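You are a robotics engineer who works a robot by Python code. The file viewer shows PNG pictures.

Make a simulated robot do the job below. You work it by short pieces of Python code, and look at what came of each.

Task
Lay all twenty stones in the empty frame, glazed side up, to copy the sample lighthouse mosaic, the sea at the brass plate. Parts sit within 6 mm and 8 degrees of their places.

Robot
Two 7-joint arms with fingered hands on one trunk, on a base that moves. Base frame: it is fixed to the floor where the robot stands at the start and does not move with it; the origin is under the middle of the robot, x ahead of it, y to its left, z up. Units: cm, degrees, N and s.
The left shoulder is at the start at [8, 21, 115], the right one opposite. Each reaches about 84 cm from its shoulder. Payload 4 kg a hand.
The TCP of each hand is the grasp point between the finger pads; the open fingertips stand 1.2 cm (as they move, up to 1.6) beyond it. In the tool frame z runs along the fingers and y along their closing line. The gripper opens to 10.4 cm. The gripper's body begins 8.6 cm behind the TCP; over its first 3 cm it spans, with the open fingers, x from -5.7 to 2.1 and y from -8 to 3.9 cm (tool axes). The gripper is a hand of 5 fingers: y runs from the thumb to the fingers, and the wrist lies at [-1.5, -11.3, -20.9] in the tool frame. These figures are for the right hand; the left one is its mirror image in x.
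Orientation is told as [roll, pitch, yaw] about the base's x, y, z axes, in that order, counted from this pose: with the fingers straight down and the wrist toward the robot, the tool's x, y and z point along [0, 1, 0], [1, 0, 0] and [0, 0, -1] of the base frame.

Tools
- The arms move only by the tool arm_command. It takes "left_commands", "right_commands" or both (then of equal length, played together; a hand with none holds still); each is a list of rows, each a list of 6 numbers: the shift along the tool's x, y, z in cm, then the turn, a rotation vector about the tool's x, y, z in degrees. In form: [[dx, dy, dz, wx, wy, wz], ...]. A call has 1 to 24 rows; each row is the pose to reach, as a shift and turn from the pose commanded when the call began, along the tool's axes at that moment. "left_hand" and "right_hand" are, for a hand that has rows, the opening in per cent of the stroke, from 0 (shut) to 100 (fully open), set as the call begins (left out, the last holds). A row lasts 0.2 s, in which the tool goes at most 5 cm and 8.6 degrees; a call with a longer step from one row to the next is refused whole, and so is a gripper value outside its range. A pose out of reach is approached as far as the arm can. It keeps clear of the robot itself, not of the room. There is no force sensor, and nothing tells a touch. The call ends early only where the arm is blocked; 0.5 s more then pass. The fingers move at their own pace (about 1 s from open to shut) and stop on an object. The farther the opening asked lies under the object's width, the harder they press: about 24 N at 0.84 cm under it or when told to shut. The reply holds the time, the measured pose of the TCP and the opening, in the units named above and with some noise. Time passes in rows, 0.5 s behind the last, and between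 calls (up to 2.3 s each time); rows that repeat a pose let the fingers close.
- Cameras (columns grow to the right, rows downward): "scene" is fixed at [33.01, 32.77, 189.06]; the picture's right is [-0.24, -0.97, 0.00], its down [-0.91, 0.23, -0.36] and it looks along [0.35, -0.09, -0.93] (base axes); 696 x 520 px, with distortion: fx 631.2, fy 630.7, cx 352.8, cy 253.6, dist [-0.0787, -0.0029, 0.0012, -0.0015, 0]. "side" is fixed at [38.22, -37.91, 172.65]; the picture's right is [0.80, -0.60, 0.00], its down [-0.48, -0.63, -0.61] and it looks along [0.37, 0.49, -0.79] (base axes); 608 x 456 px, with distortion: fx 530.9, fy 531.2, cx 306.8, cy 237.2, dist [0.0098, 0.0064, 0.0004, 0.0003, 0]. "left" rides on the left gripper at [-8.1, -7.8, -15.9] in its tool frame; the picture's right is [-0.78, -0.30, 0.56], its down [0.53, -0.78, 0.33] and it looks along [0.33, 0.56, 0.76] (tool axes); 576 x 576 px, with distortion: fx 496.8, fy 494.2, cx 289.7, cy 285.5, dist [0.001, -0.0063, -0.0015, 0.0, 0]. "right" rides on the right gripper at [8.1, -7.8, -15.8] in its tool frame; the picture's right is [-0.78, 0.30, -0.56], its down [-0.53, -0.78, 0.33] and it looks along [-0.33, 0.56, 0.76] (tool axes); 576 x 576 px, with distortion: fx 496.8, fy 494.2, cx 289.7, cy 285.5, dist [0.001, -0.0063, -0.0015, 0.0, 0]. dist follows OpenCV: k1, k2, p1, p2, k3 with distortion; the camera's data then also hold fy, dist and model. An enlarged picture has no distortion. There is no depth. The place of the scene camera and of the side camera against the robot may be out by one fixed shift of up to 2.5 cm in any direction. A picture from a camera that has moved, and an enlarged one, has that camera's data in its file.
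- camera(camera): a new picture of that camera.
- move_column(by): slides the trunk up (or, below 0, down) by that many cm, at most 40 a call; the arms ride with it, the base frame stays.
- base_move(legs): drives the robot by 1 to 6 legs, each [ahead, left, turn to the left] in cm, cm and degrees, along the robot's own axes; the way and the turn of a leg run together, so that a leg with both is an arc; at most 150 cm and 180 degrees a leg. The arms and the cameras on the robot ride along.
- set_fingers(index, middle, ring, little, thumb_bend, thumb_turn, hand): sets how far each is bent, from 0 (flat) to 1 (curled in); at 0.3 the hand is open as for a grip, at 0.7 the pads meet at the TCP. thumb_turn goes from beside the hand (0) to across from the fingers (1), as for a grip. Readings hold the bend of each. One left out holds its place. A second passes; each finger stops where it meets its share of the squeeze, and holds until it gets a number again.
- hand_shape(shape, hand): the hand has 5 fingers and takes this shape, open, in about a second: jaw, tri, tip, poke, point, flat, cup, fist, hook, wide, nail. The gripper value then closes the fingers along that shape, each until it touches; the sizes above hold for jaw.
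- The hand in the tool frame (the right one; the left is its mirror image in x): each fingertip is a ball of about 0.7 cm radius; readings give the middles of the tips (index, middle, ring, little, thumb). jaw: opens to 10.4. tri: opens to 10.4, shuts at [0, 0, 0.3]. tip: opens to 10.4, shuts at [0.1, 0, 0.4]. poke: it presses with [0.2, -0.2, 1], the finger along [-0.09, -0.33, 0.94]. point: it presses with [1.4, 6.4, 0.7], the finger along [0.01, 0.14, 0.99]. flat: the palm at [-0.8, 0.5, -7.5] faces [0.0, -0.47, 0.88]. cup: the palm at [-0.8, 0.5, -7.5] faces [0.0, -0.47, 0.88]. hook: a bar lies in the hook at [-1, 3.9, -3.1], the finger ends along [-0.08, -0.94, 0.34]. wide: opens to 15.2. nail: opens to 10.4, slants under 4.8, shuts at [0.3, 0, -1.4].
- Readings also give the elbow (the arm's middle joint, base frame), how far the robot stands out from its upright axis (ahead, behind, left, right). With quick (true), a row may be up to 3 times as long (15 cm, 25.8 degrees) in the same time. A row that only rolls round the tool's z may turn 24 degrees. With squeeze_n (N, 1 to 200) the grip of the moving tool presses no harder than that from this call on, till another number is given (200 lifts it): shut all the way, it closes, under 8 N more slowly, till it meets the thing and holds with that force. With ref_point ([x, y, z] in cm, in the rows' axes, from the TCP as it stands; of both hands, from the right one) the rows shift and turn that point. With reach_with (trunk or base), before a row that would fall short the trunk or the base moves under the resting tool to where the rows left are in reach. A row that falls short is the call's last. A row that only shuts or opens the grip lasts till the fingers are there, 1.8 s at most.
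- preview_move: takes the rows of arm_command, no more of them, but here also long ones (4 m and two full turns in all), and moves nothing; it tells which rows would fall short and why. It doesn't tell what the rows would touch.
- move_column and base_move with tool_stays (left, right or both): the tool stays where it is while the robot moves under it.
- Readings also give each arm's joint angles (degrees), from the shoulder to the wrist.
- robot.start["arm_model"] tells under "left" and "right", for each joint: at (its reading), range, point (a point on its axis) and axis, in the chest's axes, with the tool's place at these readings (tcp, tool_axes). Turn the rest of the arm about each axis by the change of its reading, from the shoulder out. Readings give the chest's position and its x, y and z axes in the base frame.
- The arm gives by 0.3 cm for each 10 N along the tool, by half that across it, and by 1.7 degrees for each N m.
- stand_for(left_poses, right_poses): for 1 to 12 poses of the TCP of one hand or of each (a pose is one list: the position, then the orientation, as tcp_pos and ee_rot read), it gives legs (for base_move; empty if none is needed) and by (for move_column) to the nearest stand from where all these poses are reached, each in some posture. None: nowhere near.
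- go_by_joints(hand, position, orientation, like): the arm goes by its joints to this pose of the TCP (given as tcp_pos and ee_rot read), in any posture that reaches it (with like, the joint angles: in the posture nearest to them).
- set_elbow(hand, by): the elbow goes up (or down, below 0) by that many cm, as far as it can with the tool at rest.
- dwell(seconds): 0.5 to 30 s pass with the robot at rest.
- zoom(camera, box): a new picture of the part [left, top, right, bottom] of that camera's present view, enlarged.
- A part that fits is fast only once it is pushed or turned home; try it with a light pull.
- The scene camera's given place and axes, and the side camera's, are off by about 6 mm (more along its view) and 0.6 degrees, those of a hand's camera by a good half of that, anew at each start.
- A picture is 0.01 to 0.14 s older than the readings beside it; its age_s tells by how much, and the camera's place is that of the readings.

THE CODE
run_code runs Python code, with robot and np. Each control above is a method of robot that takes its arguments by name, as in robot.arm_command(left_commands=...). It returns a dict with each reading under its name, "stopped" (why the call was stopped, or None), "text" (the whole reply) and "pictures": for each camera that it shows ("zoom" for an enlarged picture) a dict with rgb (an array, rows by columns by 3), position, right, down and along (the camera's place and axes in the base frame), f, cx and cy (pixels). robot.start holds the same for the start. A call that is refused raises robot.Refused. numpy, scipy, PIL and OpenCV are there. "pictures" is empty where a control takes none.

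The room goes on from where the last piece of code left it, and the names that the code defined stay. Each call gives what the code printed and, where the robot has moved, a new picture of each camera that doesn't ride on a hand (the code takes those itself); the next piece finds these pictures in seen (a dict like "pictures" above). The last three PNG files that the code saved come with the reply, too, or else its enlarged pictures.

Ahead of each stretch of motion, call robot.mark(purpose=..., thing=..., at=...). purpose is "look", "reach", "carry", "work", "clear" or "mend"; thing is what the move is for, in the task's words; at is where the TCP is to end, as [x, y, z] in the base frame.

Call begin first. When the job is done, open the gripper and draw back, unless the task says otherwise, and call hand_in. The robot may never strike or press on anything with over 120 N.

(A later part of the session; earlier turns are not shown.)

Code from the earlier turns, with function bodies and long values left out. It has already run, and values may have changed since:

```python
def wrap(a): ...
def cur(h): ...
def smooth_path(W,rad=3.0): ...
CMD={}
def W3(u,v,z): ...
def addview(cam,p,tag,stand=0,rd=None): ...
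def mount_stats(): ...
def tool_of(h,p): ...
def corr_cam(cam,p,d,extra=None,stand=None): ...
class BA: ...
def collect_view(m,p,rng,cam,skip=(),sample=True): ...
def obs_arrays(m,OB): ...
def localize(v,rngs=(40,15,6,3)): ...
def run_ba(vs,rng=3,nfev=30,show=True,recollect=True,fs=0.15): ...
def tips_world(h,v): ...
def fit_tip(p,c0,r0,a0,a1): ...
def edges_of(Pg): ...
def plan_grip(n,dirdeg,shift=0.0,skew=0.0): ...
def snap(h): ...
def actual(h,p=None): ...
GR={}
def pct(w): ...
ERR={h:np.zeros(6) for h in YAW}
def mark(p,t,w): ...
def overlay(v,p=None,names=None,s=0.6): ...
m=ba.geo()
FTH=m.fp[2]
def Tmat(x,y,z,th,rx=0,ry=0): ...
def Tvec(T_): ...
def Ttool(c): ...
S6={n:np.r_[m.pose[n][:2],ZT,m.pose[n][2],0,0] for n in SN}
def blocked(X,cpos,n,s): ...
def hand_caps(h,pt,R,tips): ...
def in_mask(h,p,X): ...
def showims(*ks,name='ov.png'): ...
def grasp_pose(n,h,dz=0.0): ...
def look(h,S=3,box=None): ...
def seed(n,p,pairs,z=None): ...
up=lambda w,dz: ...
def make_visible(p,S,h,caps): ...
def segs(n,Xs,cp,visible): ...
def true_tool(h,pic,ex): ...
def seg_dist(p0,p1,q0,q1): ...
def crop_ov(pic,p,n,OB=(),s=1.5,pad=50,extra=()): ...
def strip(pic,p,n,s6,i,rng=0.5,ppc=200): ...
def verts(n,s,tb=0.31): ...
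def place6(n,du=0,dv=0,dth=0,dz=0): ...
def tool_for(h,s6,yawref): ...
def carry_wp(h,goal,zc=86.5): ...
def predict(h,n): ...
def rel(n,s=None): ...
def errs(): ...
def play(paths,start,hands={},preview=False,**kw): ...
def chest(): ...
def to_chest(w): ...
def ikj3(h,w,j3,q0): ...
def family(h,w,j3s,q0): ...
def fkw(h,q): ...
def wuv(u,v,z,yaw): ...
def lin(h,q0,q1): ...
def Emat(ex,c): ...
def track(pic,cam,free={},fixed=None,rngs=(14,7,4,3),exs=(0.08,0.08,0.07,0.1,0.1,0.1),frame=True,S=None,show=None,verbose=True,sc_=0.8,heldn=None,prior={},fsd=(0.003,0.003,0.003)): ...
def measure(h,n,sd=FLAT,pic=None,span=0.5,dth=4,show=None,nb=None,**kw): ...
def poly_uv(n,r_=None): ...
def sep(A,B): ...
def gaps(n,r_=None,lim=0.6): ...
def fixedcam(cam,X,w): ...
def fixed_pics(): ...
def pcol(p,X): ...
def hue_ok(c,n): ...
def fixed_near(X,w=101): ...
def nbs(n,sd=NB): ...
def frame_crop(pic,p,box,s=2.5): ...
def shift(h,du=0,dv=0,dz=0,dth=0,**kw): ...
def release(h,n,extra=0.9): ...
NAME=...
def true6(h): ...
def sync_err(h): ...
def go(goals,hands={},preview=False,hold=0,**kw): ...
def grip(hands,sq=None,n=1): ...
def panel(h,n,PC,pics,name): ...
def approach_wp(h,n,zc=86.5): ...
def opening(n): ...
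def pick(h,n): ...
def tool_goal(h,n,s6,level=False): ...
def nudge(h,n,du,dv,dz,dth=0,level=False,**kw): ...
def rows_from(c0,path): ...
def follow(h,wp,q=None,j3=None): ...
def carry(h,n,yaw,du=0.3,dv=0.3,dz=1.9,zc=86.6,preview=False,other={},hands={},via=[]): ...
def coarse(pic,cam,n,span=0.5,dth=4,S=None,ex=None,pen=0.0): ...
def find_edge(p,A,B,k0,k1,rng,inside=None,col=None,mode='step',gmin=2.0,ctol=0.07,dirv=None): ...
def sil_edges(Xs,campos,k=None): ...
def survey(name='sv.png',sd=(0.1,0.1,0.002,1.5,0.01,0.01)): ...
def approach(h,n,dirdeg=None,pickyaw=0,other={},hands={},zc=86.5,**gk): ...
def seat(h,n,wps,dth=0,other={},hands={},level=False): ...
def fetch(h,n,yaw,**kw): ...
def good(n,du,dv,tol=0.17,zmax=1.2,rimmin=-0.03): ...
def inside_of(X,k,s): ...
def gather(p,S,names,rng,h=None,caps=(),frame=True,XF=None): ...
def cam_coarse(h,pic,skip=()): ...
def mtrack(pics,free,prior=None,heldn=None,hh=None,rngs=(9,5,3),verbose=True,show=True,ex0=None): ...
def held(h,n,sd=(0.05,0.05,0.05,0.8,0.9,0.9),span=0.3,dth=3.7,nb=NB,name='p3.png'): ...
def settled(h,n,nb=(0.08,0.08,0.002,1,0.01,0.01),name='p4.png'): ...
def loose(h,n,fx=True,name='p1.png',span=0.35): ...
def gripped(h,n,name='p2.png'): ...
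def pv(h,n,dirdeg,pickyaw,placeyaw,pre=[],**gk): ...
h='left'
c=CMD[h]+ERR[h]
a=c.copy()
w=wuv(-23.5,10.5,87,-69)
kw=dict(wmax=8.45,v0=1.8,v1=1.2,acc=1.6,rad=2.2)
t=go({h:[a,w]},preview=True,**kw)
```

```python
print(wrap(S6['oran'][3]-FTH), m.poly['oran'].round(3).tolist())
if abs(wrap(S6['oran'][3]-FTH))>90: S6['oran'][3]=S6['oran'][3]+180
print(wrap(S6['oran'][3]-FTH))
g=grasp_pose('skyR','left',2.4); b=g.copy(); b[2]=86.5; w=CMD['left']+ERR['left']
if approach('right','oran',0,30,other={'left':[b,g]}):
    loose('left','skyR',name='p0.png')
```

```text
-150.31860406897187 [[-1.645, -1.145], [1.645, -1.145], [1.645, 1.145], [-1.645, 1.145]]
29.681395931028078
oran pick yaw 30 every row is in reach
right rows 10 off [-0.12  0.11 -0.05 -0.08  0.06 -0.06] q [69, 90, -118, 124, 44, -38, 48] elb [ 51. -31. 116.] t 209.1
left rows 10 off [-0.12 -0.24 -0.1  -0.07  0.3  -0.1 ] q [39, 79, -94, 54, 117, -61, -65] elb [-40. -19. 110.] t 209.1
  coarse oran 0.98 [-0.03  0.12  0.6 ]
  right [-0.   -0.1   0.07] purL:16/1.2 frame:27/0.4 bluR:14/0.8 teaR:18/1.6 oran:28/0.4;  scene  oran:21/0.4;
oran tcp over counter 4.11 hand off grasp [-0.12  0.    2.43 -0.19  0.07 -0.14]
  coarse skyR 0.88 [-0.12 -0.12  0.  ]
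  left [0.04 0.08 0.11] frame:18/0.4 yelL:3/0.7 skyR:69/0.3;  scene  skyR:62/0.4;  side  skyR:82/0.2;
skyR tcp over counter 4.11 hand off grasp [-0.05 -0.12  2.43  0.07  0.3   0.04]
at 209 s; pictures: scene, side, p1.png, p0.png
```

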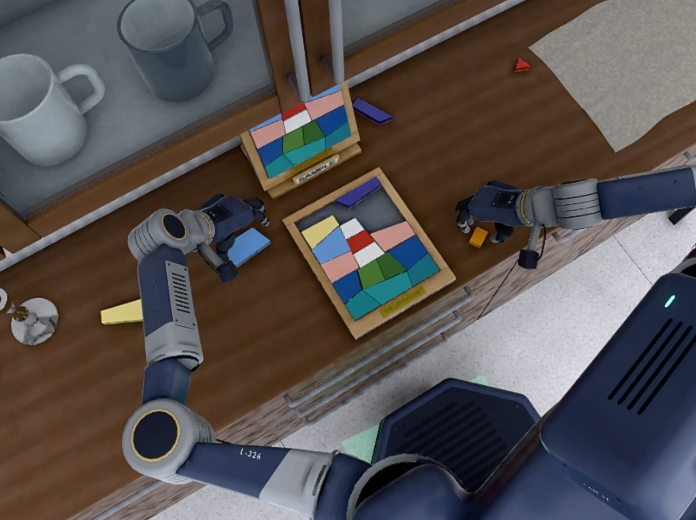

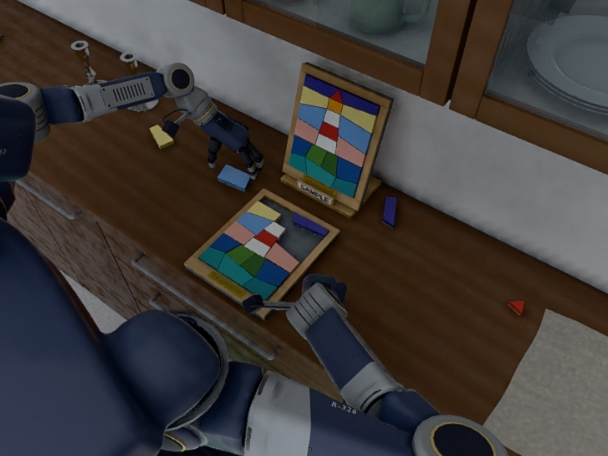

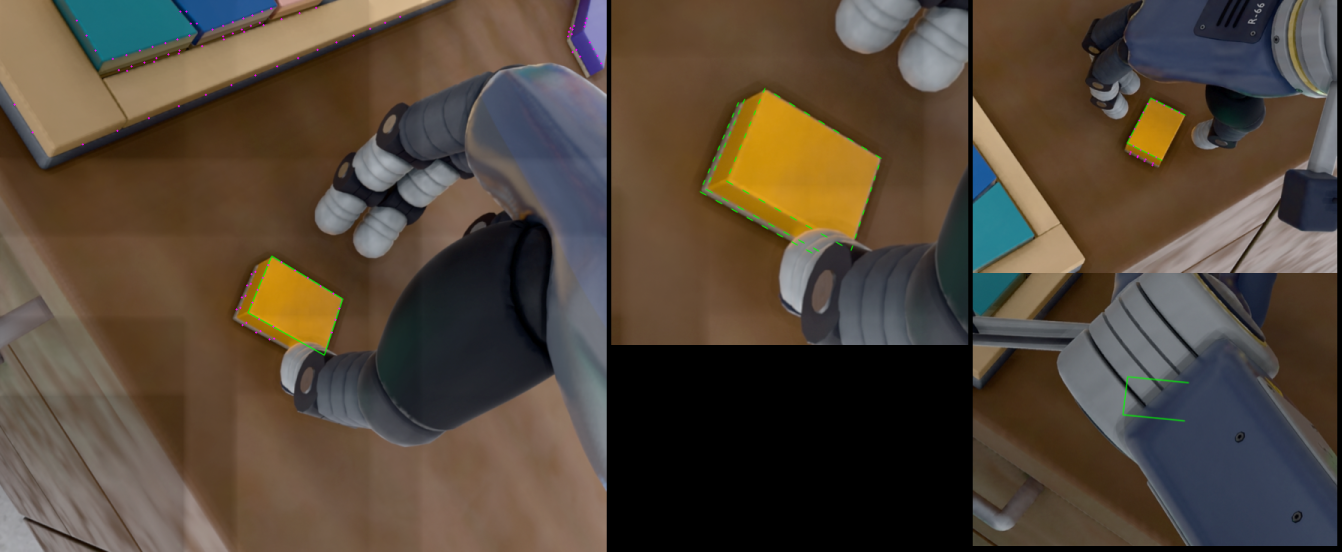

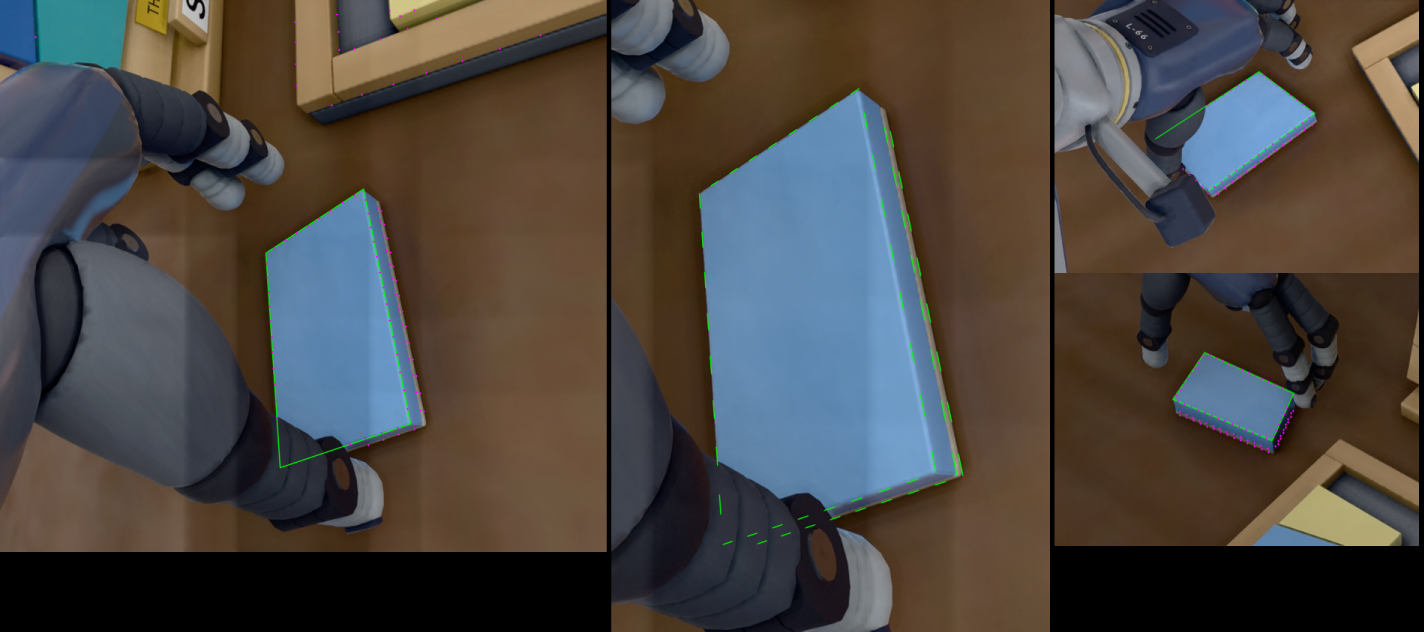

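```python
fetch('left','skyR',96,du=0.25,dv=0.35)
```

```text
left rows 3 off [-0.04 -0.05 -0.02 -0.04 -0.16  0.17] q [38, 76, -94, 52, 116, -60, -67] elb [-40. -19. 108.] t 210.0
  coarse skyR 0.93 [-0.03 -0.18  0.  ]
  left [0.02 0.13 0.03] frame:7/0.8 skyR:65/0.2;  scene  skyR:58/0.4;  side  skyR:81/0.2;
skyR tcp over counter 1.69 hand off grasp [-0.    0.11  0.01  0.06 -0.15  0.2 ]
  coarse skyR 0.96 [ 0.03 -0.06  0.  ]
  left [0.03 0.16 0.03] frame:7/0.2 skyR:59/0.1;  scene  skyR:55/0.2;  side  skyR:71/0.1;
   skyR change [ 0.06 -0.06 -0.03 -0.09 -0.29 -0.1 ]
skyR IN HAND [-0.06  0.02  1.73] tips [[-0.92, 4.35, 0.42], [0.93, 4.26, 0.36], [0.08, -4.5, 0.27]] span-w 1.43
(22, 'every row is in reach')
left rows 22 off [ 0.06  0.09 -0.   -0.1  -0.13 -0.44] q [-29, 84, -108, 24, 84, -109, 147] elb [ -7. -13. 113.] t 217.2
  coarse skyR 0.92 [0. 0. 0.]
  left [ 0.08 -0.09 -0.05] whiB:4/1.2 frame:29/1.1 pnkR:3/0.1 pnkL:7/0.2 whiS:6/0.2 skyR:46/0.6 skyL:20/1.4 purR:37/0.2 yelL:33/1.1 redQ:3/0.4;  scene  ;  side  skyR:35/0.4;
skyR REL [ 0.34  0.53  1.9   0.35 -0.87 -0.52] slip [ 0.03  0.04  0.06  0.59 -0.14 -1.06] gaps {'rimR': -0.23} tcp over floor 3.57
at 217 s; pictures: scene, side, p2.png, p3.png
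```

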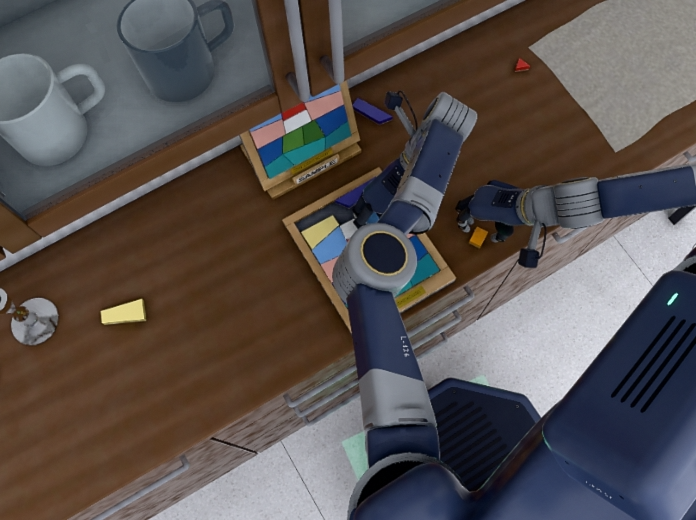

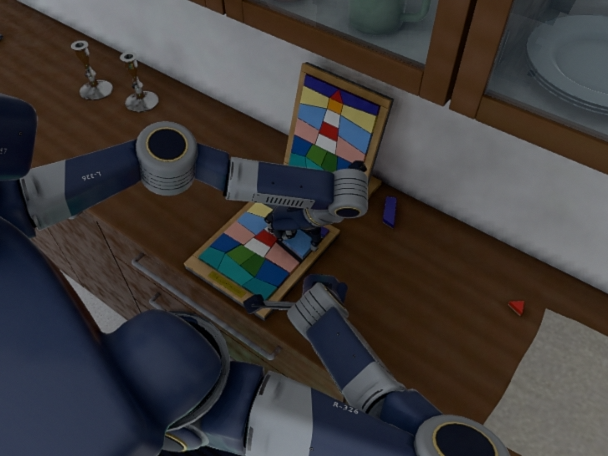

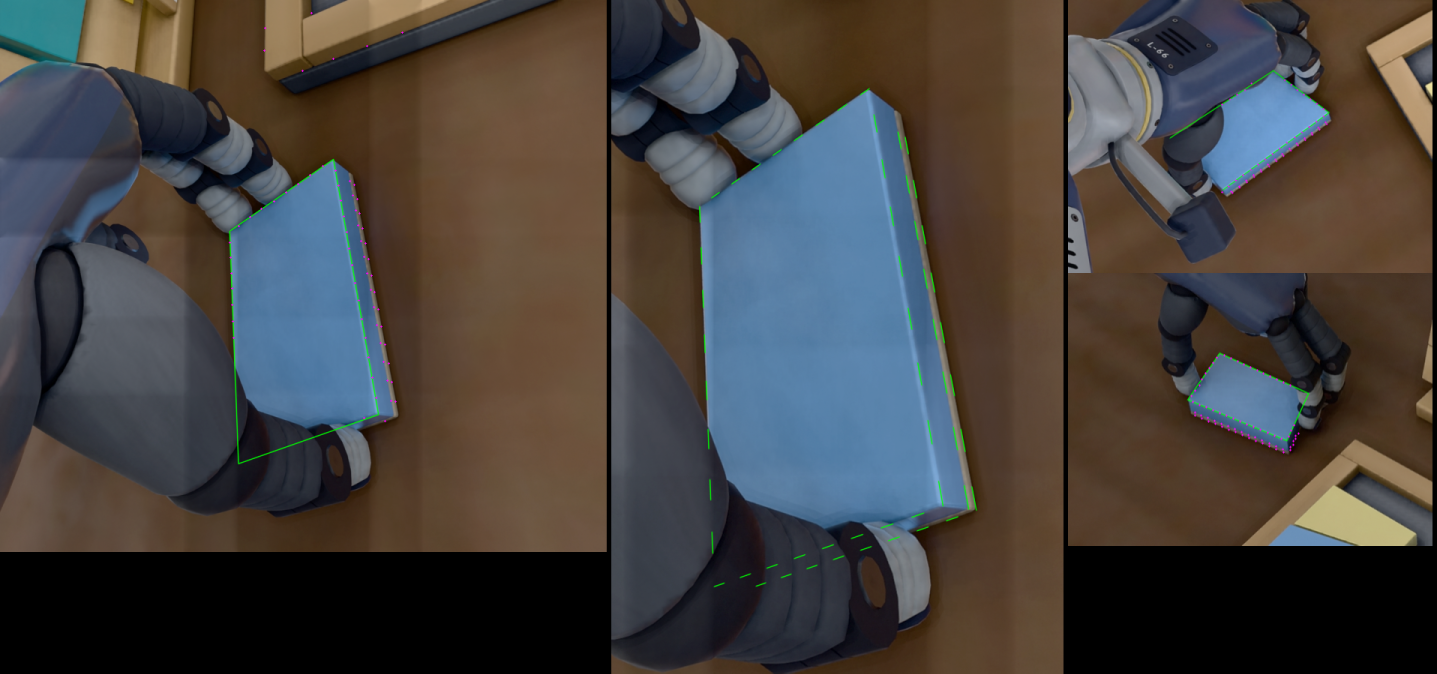

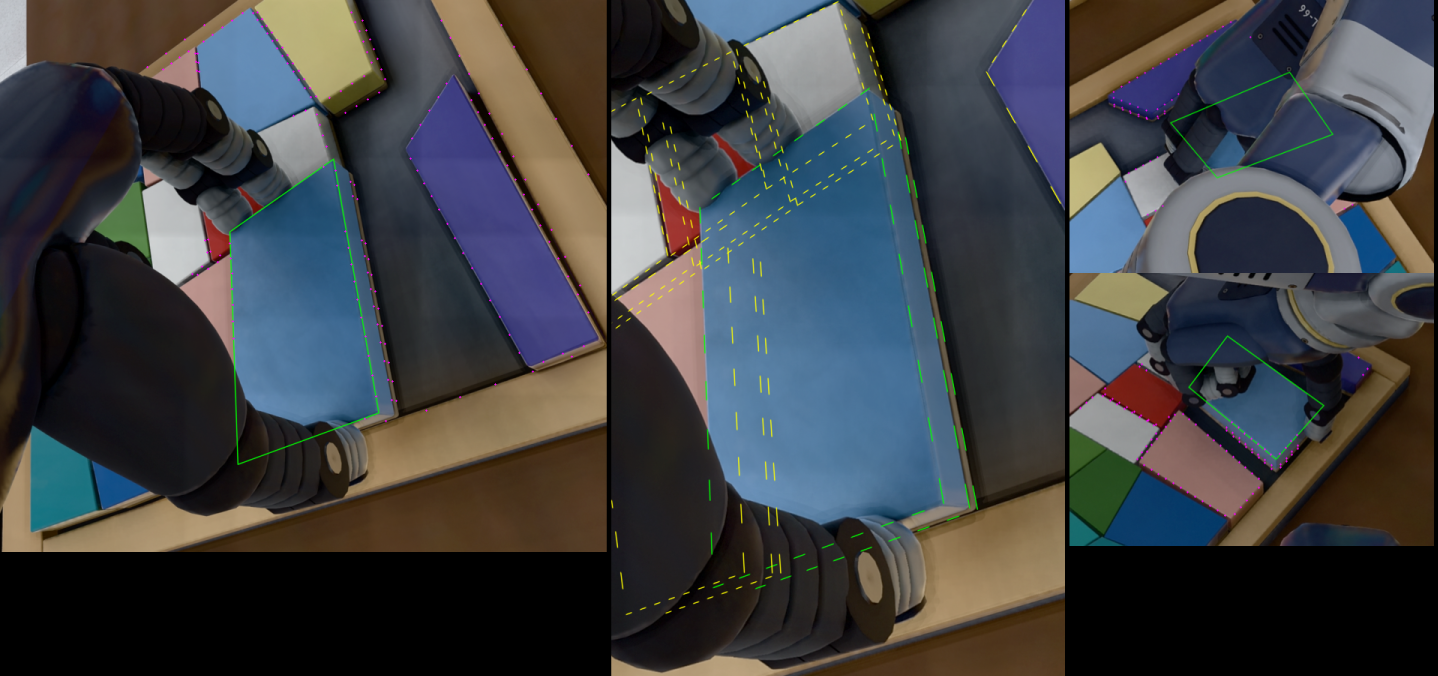

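```python
seat('left','skyR',[(0.12,0.22,2.78),(-0.14,-0.24,2.75)],level=True)
good('skyR',-0.14,-0.24,rimmin=0.1)
```

```text
left rows 5 off [-0.07  0.05  0.02  0.44 -0.54  0.3 ] q [-28, 83, -108, 26, 84, -109, 148] elb [ -8. -13. 112.] t 218.7
  coarse skyR 0.9 [0. 0. 0.]
  left [ 0.07 -0.03 -0.02] whiB:3/1.0 frame:23/0.4 pnkR:3/0.5 pnkL:9/0.3 whiS:7/0.5 skyR:52/0.4 skyL:9/1.0 purR:20/0.1 yelL:28/0.7;  scene  ;  side  skyR:28/0.3;
   pnkR change [-0.09  0.02  0.    0.46 -0.   -0.  ]
skyR REL [-0.19 -0.21  1.06  0.42  0.82  0.46] slip [ 0.02  0.05  0.05  0.63 -0.01 -0.63] gaps {'redQ': 0.05, 'whiS': 0.02, 'pnkR': -0.07, 'rimR': 0.29} tcp over floor 2.74
good
at 219 s; pictures: scene, side, p3.png
```

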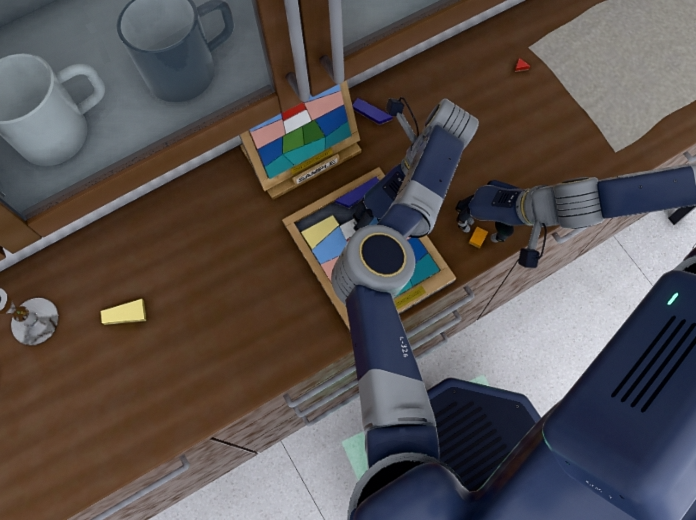

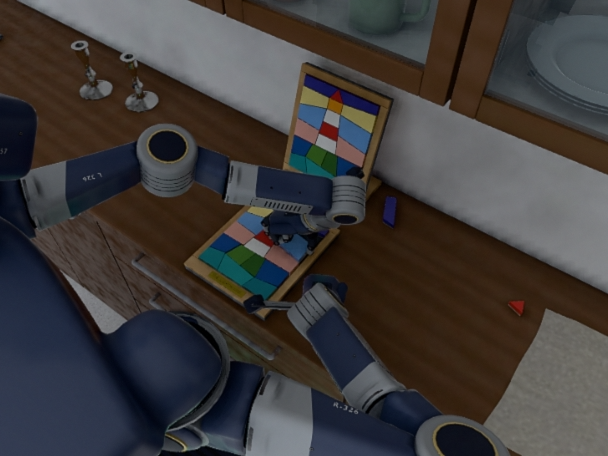

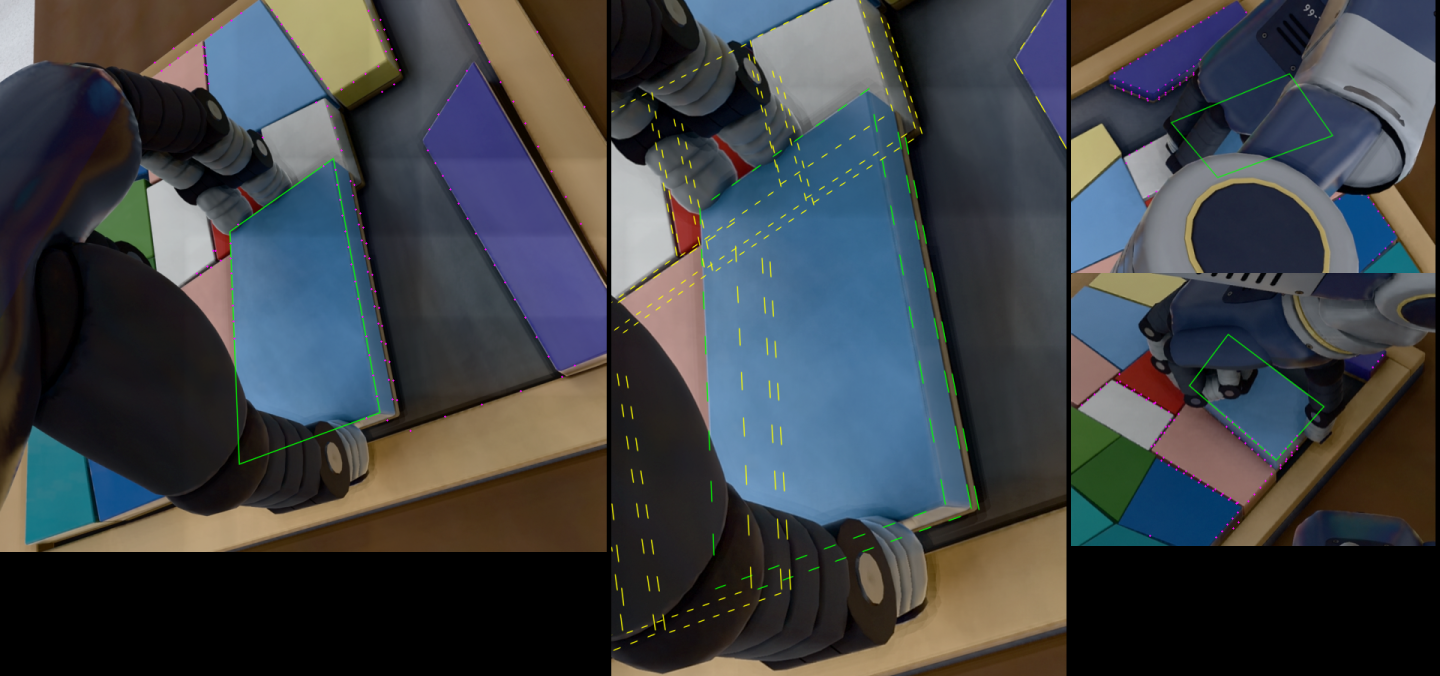

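```python
release('left','skyR')
```

```text
coarse skyR 0.9 [ 0.03 -0.03  0.  ]
  left [ 0.07 -0.04 -0.04] whiB:5/1.2 frame:23/0.5 pnkR:5/0.1 pnkL:9/0.4 whiS:8/0.6 skyR:46/0.5 skyL:8/0.7 purR:20/0.1 yelL:28/0.7 redQ:6/0.1;  scene  ;  side  skyR:13/0.4;
skyR SETTLED [-0.15 -0.17  0.    0.4  -0.    0.  ] gaps {'redQ': 0.1, 'whiS': 0.05, 'pnkR': -0.01, 'rimR': 0.25}
at 220 s; pictures: scene, side, p4.png
```

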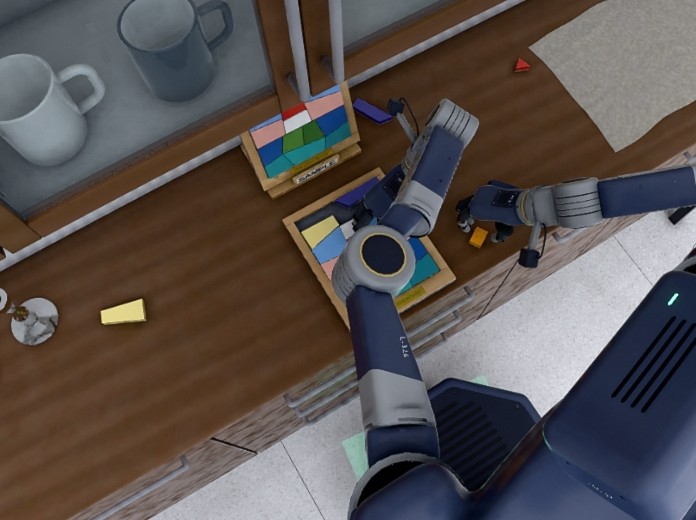

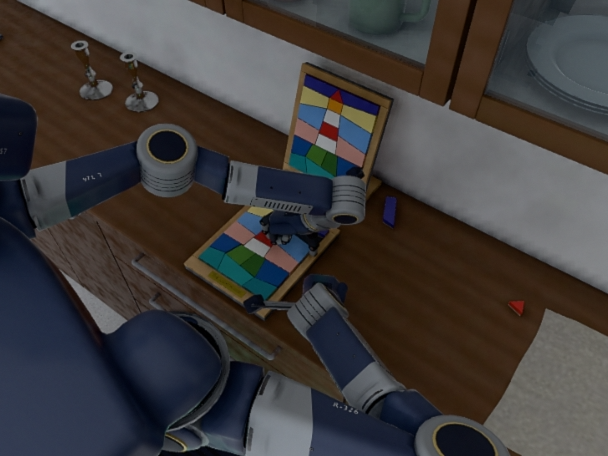

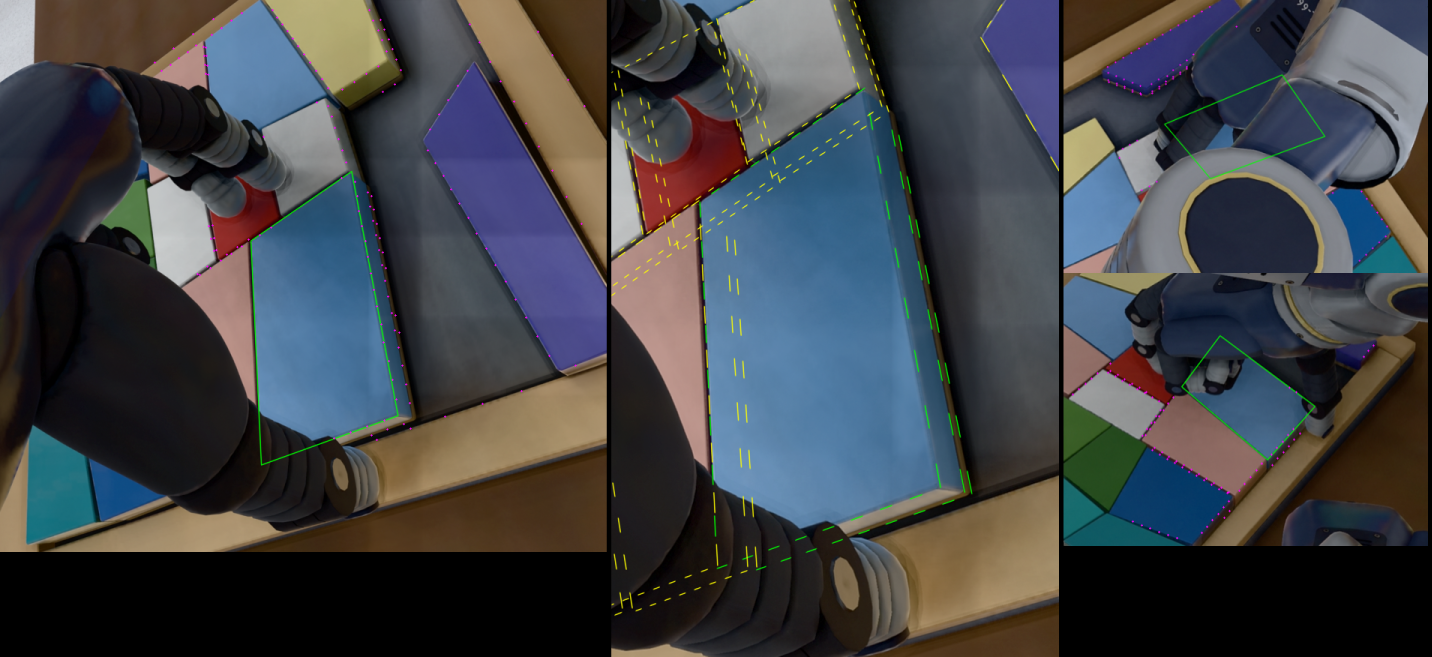

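```python
pv('left','yelR',0,-14,4)
if approach('left','yelR',0,-14):
    survey()
    loose('right','oran',name=None); fetch('right','oran',0,du=0.15,dv=0.15)
```

```text
yelR 0 {'c': array([ 0.  , -0.02]), 'rel': np.float64(4.4), 'w': np.float64(3.19), 'wedge': np.float64(11.71), 's': np.float64(0.0), 'marg': array([-3.6,  4.1]), 'pickyaw': np.int64(-14)} pick -14 place 4
every row is in reach
yelR pick yaw -14 every row is in reach
left rows 15 off [-0.3   0.27  0.19 -0.19  0.11 -0.07] q [62, 84, -102, 56, 108, -43, -28] elb [-47. -29. 112.] t 223.6
  coarse yelR 0.95 [-0.12  0.15  0.  ]
  left [ 0.08 -0.15  0.05] yelR:57/0.4;  scene  yelR:15/0.1;  side  yelR:46/0.2;
yelR tcp over counter 4.31 hand off grasp [-0.23  0.1   2.63 -0.15  0.08 -0.17]
  purR [ 0.06 -0.09  1.84] {'rimR': 0.03, 'rimT': 0.06}
  teaL [-0.1  -0.06  0.47] {'teaM': 0.09, 'bluL': 0.2, 'grnL': 0.21, 'rimL': 0.01, 'rimB': 0.04}
  teaM [-0.08 -0.13  0.25] {'teaL': 0.09, 'teaR': -0.01, 'bluL': 0.34, 'grnL': 0.08, 'grnD': 0.15, 'bluR': 0.16, 'rimB': -0.03}
  teaR [-0.16 -0.09 -0.79] {'teaM': -0.01, 'grnD': 0.16, 'bluR': -0.0, 'rimR': 0.25, 'rimB': -0.01}
  bluL [-0.09  0.05  0.26] {'teaL': 0.2, 'teaM': 0.34, 'grnL': 0.22, 'pnkL': -0.06, 'rimL': 0.02}
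  grnL [-0.02 -0.15  1.02] {'teaL': 0.21, 'teaM': 0.08, 'bluL': 0.22, 'pnkL': 0.17, 'grnD': 0.09, 'whiB': -0.06}
  pnkL [-0.1  -0.11  0.02] {'bluL': -0.06, 'grnL': 0.17, 'skyL': 0.08, 'whiB': 0.07, 'redQ': 0.09, 'rimL': 0.01}
  skyL [-0.03 -0.14  0.25] {'pnkL': 0.08, 'redQ': -0.01, 'whiS': -0.05, 'yelL': 0.11, 'rimL': 0.09}
  grnD [-0.01 -0.05  1.55] {'teaM': 0.15, 'teaR': 0.16, 'grnL': 0.09, 'whiB': -0.05, 'bluR': -0.05, 'pnkR': 0.04}
  whiB [-0.14 -0.27  1.46] {'grnL': -0.06, 'pnkL': 0.07, 'grnD': -0.05, 'redQ': 0.06, 'pnkR': 0.08}
  redQ [-0.15 -0.28  0.5 ] {'pnkL': 0.09, 'skyL': -0.01, 'whiB': 0.06, 'whiS': 0.06, 'pnkR': 0.09, 'skyR': 0.13}
  whiS [-0.17 -0.28 -1.  ] {'skyL': -0.05, 'redQ': 0.06, 'yelL': 0.24, 'skyR': 0.09}
  bluR [-0.14 -0.09  1.78] {'teaM': 0.16, 'teaR': -0.0, 'grnD': -0.05, 'pnkR': 0.09, 'rimR': 0.2}
  pnkR [-0.17 -0.06  0.61] {'grnD': 0.04, 'whiB': 0.08, 'redQ': 0.09, 'bluR': 0.09, 'skyR': -0.01, 'rimR': 0.27}
  yelL [ 0.06 -0.11  0.41] {'skyL': 0.11, 'whiS': 0.24, 'rimL': 0.17}
  skyR [-0.15 -0.18  0.45] {'redQ': 0.13, 'whiS': 0.09, 'pnkR': -0.01, 'rimR': 0.25}
  coarse oran 0.98 [0.06 0.06 0.  ]
  right [-0.09 -0.06  0.08] purL:19/1.1 frame:28/0.3 bluR:14/0.6 teaR:18/1.5 oran:27/0.4;  scene  oran:21/0.4;
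oran tcp over counter 4.20 hand off grasp [-0.07  0.08  2.52 -0.15  0.07 -0.16]
right rows 3 off [-0.08 -0.03 -0.15 -0.1  -0.   -0.07] q [69, 86, -121, 122, 39, -37, 48] elb [ 51. -31. 114.] t 224.7
  coarse oran 0.97 [-0.06  0.06  0.  ]
  right [ 0.01 -0.04  0.07] frame:15/0.2 oran:36/0.4;  scene  oran:21/0.3;
oran tcp over counter 1.60 hand off grasp [-0.07 -0.09 -0.08 -0.22  0.   -0.09]
  coarse oran 0.94 [ 0.   0.  -3.6]
  right [ 0.03 -0.04  0.04] frame:15/0.2 oran:19/0.3;  scene  oran:16/0.4;
   oran change [-0.02 -0.   -0.   -2.87  0.14  0.2 ]
oran IN HAND [ 0.07 -0.06  1.6 ] tips [[0.79, 1.56, 0.46], [-0.9, 1.5, 0.39], [0.04, -1.71, 0.25]] span-w 0.95
(9, 'every row is in reach')
right rows 9 off [ 0.09  0.29  0.01  0.07 -0.09  0.21] q [12, 82, -100, 82, 46, -68, 79] elb [ 30. -12. 111.] t 229.6
  coarse oran 0.9 [ 0.03 -0.03  0.  ]
  right [-0.09 -0.09 -0.05] whiB:4/1.7 frame:21/0.3 pnkL:10/1.5 sample:3/2.3 whiS:13/0.6 skyR:7/0.2 skyL:21/1.6 yelL:35/0.4 redQ:12/0.6 oran:18/0.3;  scene  oran:8/0.2;  side  ;
oran REL [0.01 0.23 1.85 0.61 0.18 0.09] slip [ 0.04  0.02 -0.01  0.58 -0.15  0.01] gaps {'purR': -0.03, 'skyL': 0.46, 'whiS': 0.57, 'yelL': 0.07, 'skyR': 0.56} tcp over floor 3.47
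at 230 s; pictures: scene, side, sv.png, p2.png, p3.png
```

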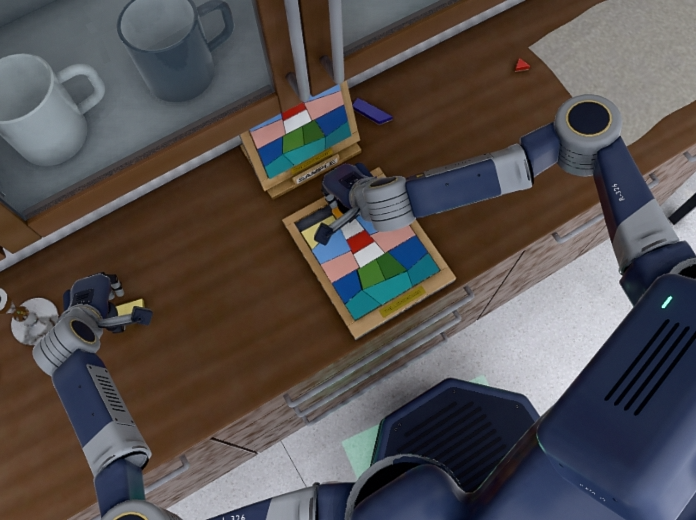

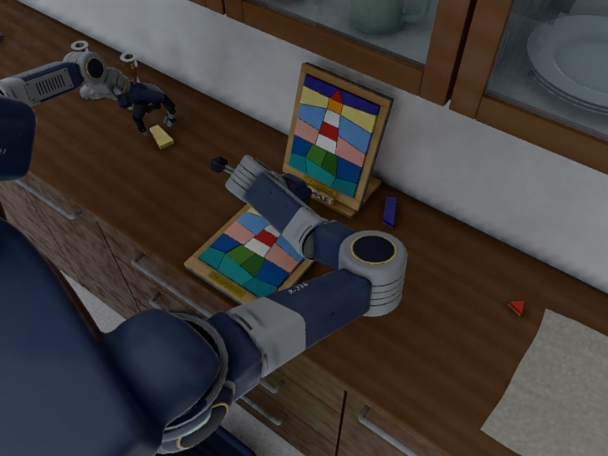

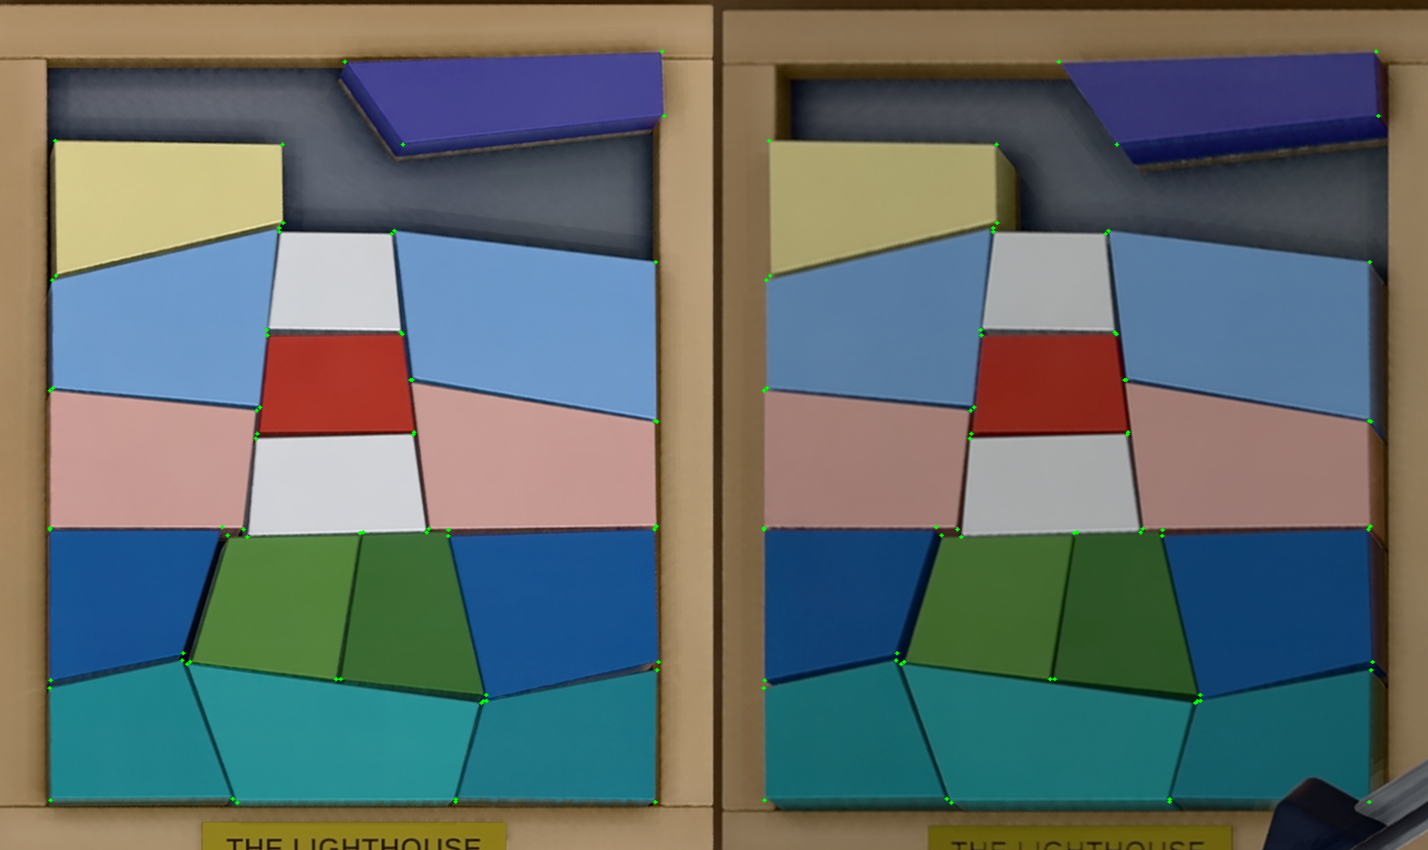

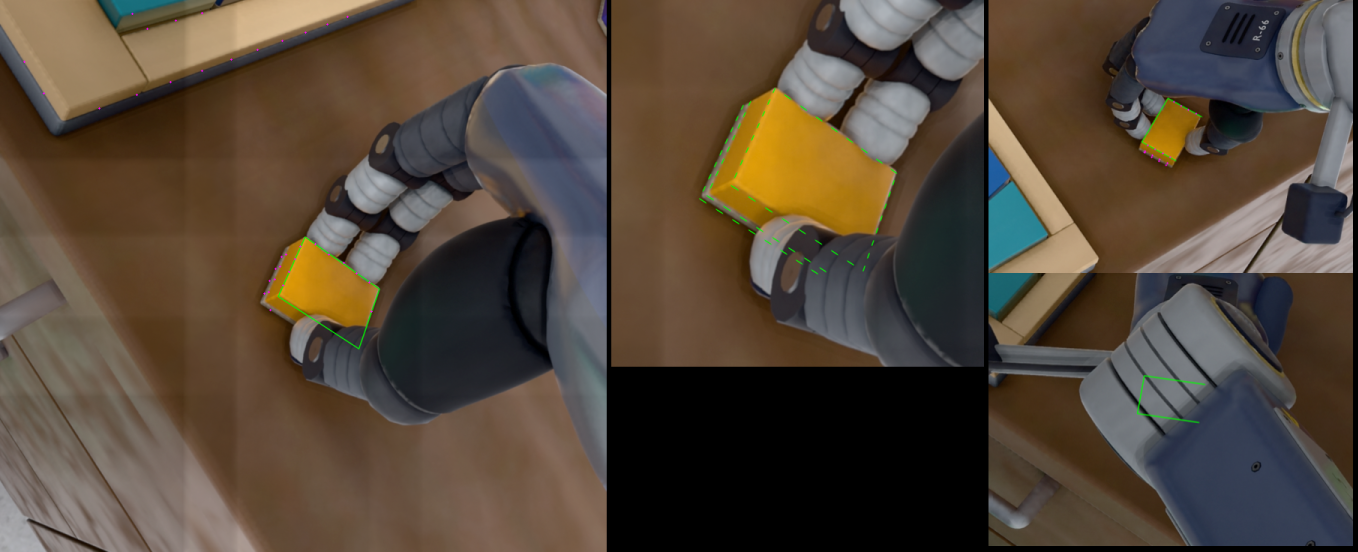

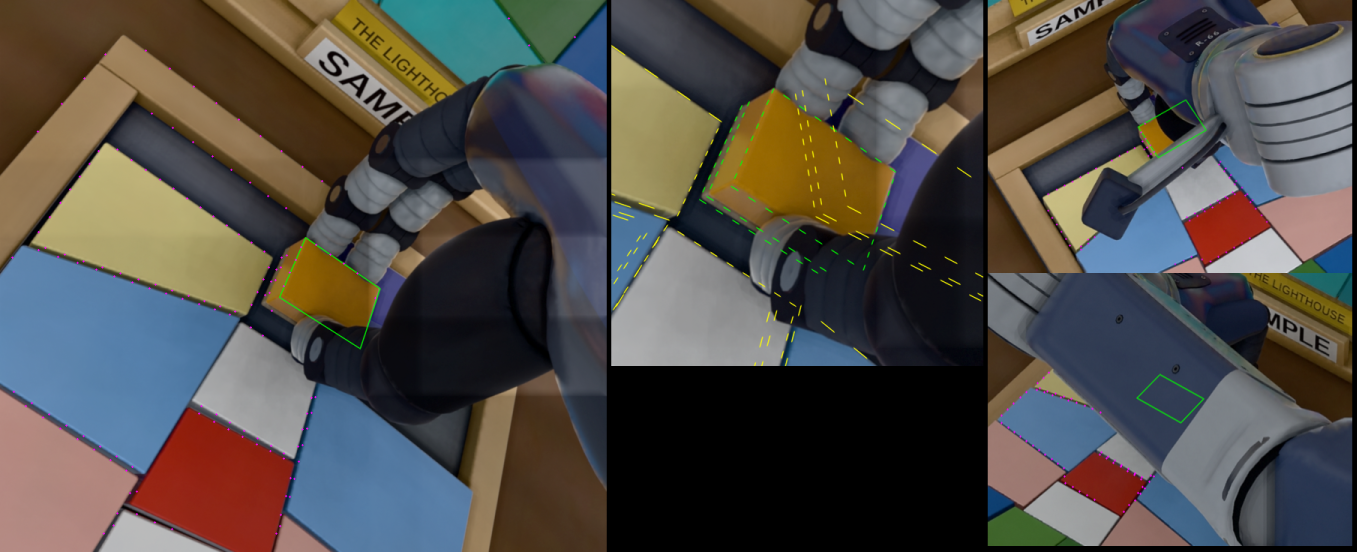

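```python
def best_entry(n,us,vs,th=0,skip=('rim',)):
    out=[]
    for du in us:
        row=[]
        for dv in vs:
            g=gaps(n,np.array([du,dv,0,th]),lim=9); row.append(min(v for k,v in g.items() if not k.startswith(skip)))
        out.append(row); print('%5.2f'%du,' '.join('%5.2f'%x for x in row))
vs=np.arange(-0.3,0.11,0.05); print('     ',' '.join('%5.2f'%x for x in vs)); best_entry('oran',np.arange(-0.15,0.35,0.05),vs)
print(gaps('oran',np.array([-0.13,-0.24,0,0])))
```

```text
-0.30 -0.25 -0.20 -0.15 -0.10 -0.05 -0.00  0.05  0.10
-0.15 -0.11 -0.11 -0.11 -0.11 -0.11 -0.11 -0.11 -0.11 -0.11
-0.10 -0.06 -0.06 -0.06 -0.06 -0.06 -0.06 -0.06 -0.06 -0.06
-0.05 -0.01 -0.01 -0.01 -0.01 -0.01 -0.01 -0.01 -0.01 -0.01
 0.00  0.02  0.04  0.04  0.04  0.04  0.04  0.04  0.04  0.04
 0.05  0.02  0.07  0.09  0.09  0.09  0.09  0.07  0.04  0.01
 0.10  0.02  0.07  0.12  0.12  0.09  0.06  0.03  0.00 -0.03
 0.15  0.02  0.07  0.12  0.07  0.05  0.02 -0.01 -0.04 -0.07
 0.20  0.02  0.07  0.12  0.07  0.02 -0.02 -0.05 -0.08 -0.11
 0.25  0.02  0.07  0.12  0.07  0.02 -0.03 -0.08 -0.12 -0.15
 0.30  0.02  0.07  0.12  0.07  0.02 -0.03 -0.08 -0.13 -0.18
{'purR': 0.36, 'skyL': 0.03, 'whiS': 0.11, 'yelL': -0.09, 'skyR': 0.1}
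at 230 s; pictures: none, as the robot has not moved
```

```python
seat('right','oran',[(0.11,-0.19,2.74),(-0.16,-0.23,2.72)])
good('oran',-0.16,-0.23)
```

```text
right rows 4 off [-0.   -0.01  0.06  0.18  0.02 -0.03] q [12, 80, -100, 82, 44, -69, 81] elb [ 30. -12. 111.] t 231.0
  coarse oran 0.89 [0. 0. 0.]
  right [ 0.02 -0.05 -0.06] whiB:8/2.1 frame:21/0.3 pnkL:11/1.2 whiS:10/0.1 skyR:5/0.3 skyL:23/1.7 yelL:31/0.5 redQ:12/0.7 oran:17/0.4;  scene  oran:9/0.2;  side  ;
   oran change [-0.01 -0.02 -0.03  1.31 -0.1   0.5 ]
oran REL [-0.08 -0.24  1.08  1.5   0.06  0.5 ] slip [ 0.06  0.   -0.04  1.88 -0.58  0.05] gaps {'purR': 0.29, 'skyL': 0.11, 'whiS': 0.06, 'yelL': 0.02, 'skyR': 0.13} tcp over floor 2.72
good
at 231 s; pictures: scene, side, p3.png
```

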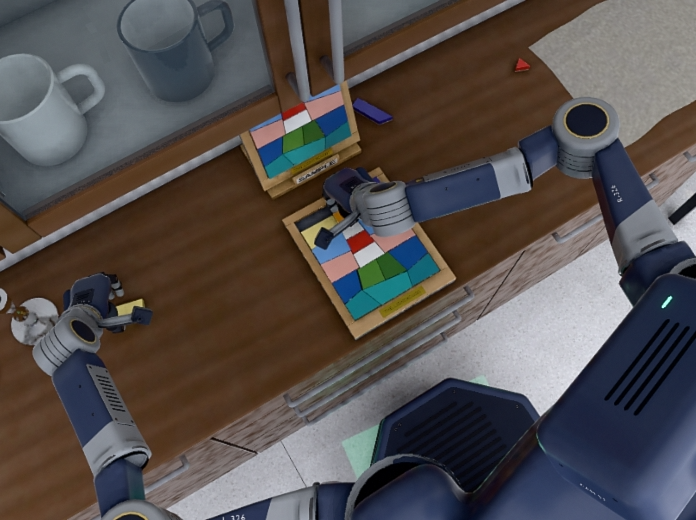

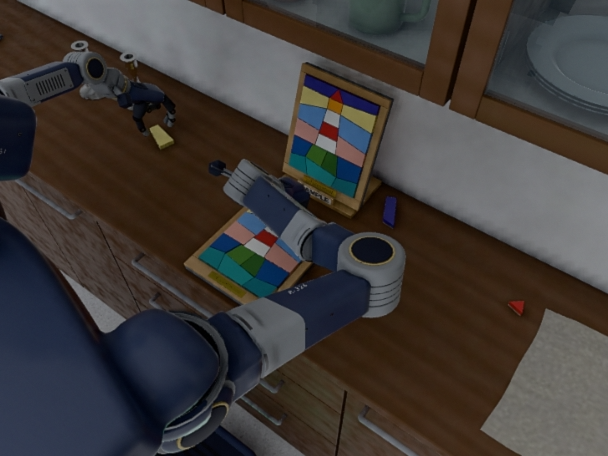

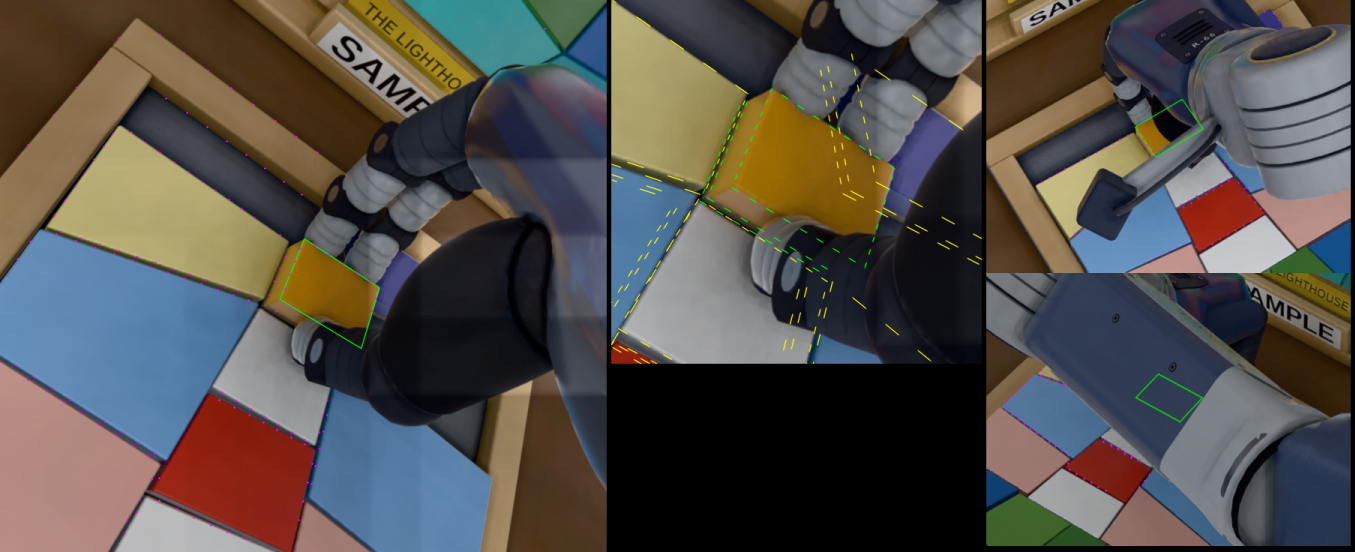

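```python
release('right','oran')
```

```text
coarse oran 1.0 [ 0.   -0.18  0.  ]
  right [ 0.04 -0.03 -0.05] whiB:8/1.6 frame:21/0.2 pnkL:11/0.4 whiS:8/0.1 skyR:4/0.3 skyL:23/1.7 purR:4/0.7 yelL:35/0.8 redQ:12/0.9 oran:11/0.1;  scene  oran:4/0.8;  side  ;
   oran change [ 0.01 -0.23  0.   -0.79  0.   -0.  ]
oran SETTLED [ 0.14 -0.3   0.    0.72  0.   -0.  ] gaps {'purR': 0.24, 'skyL': 0.32, 'whiS': 0.02, 'yelL': 0.27, 'skyR': 0.04}
at 233 s; pictures: scene, side, p4.png
```

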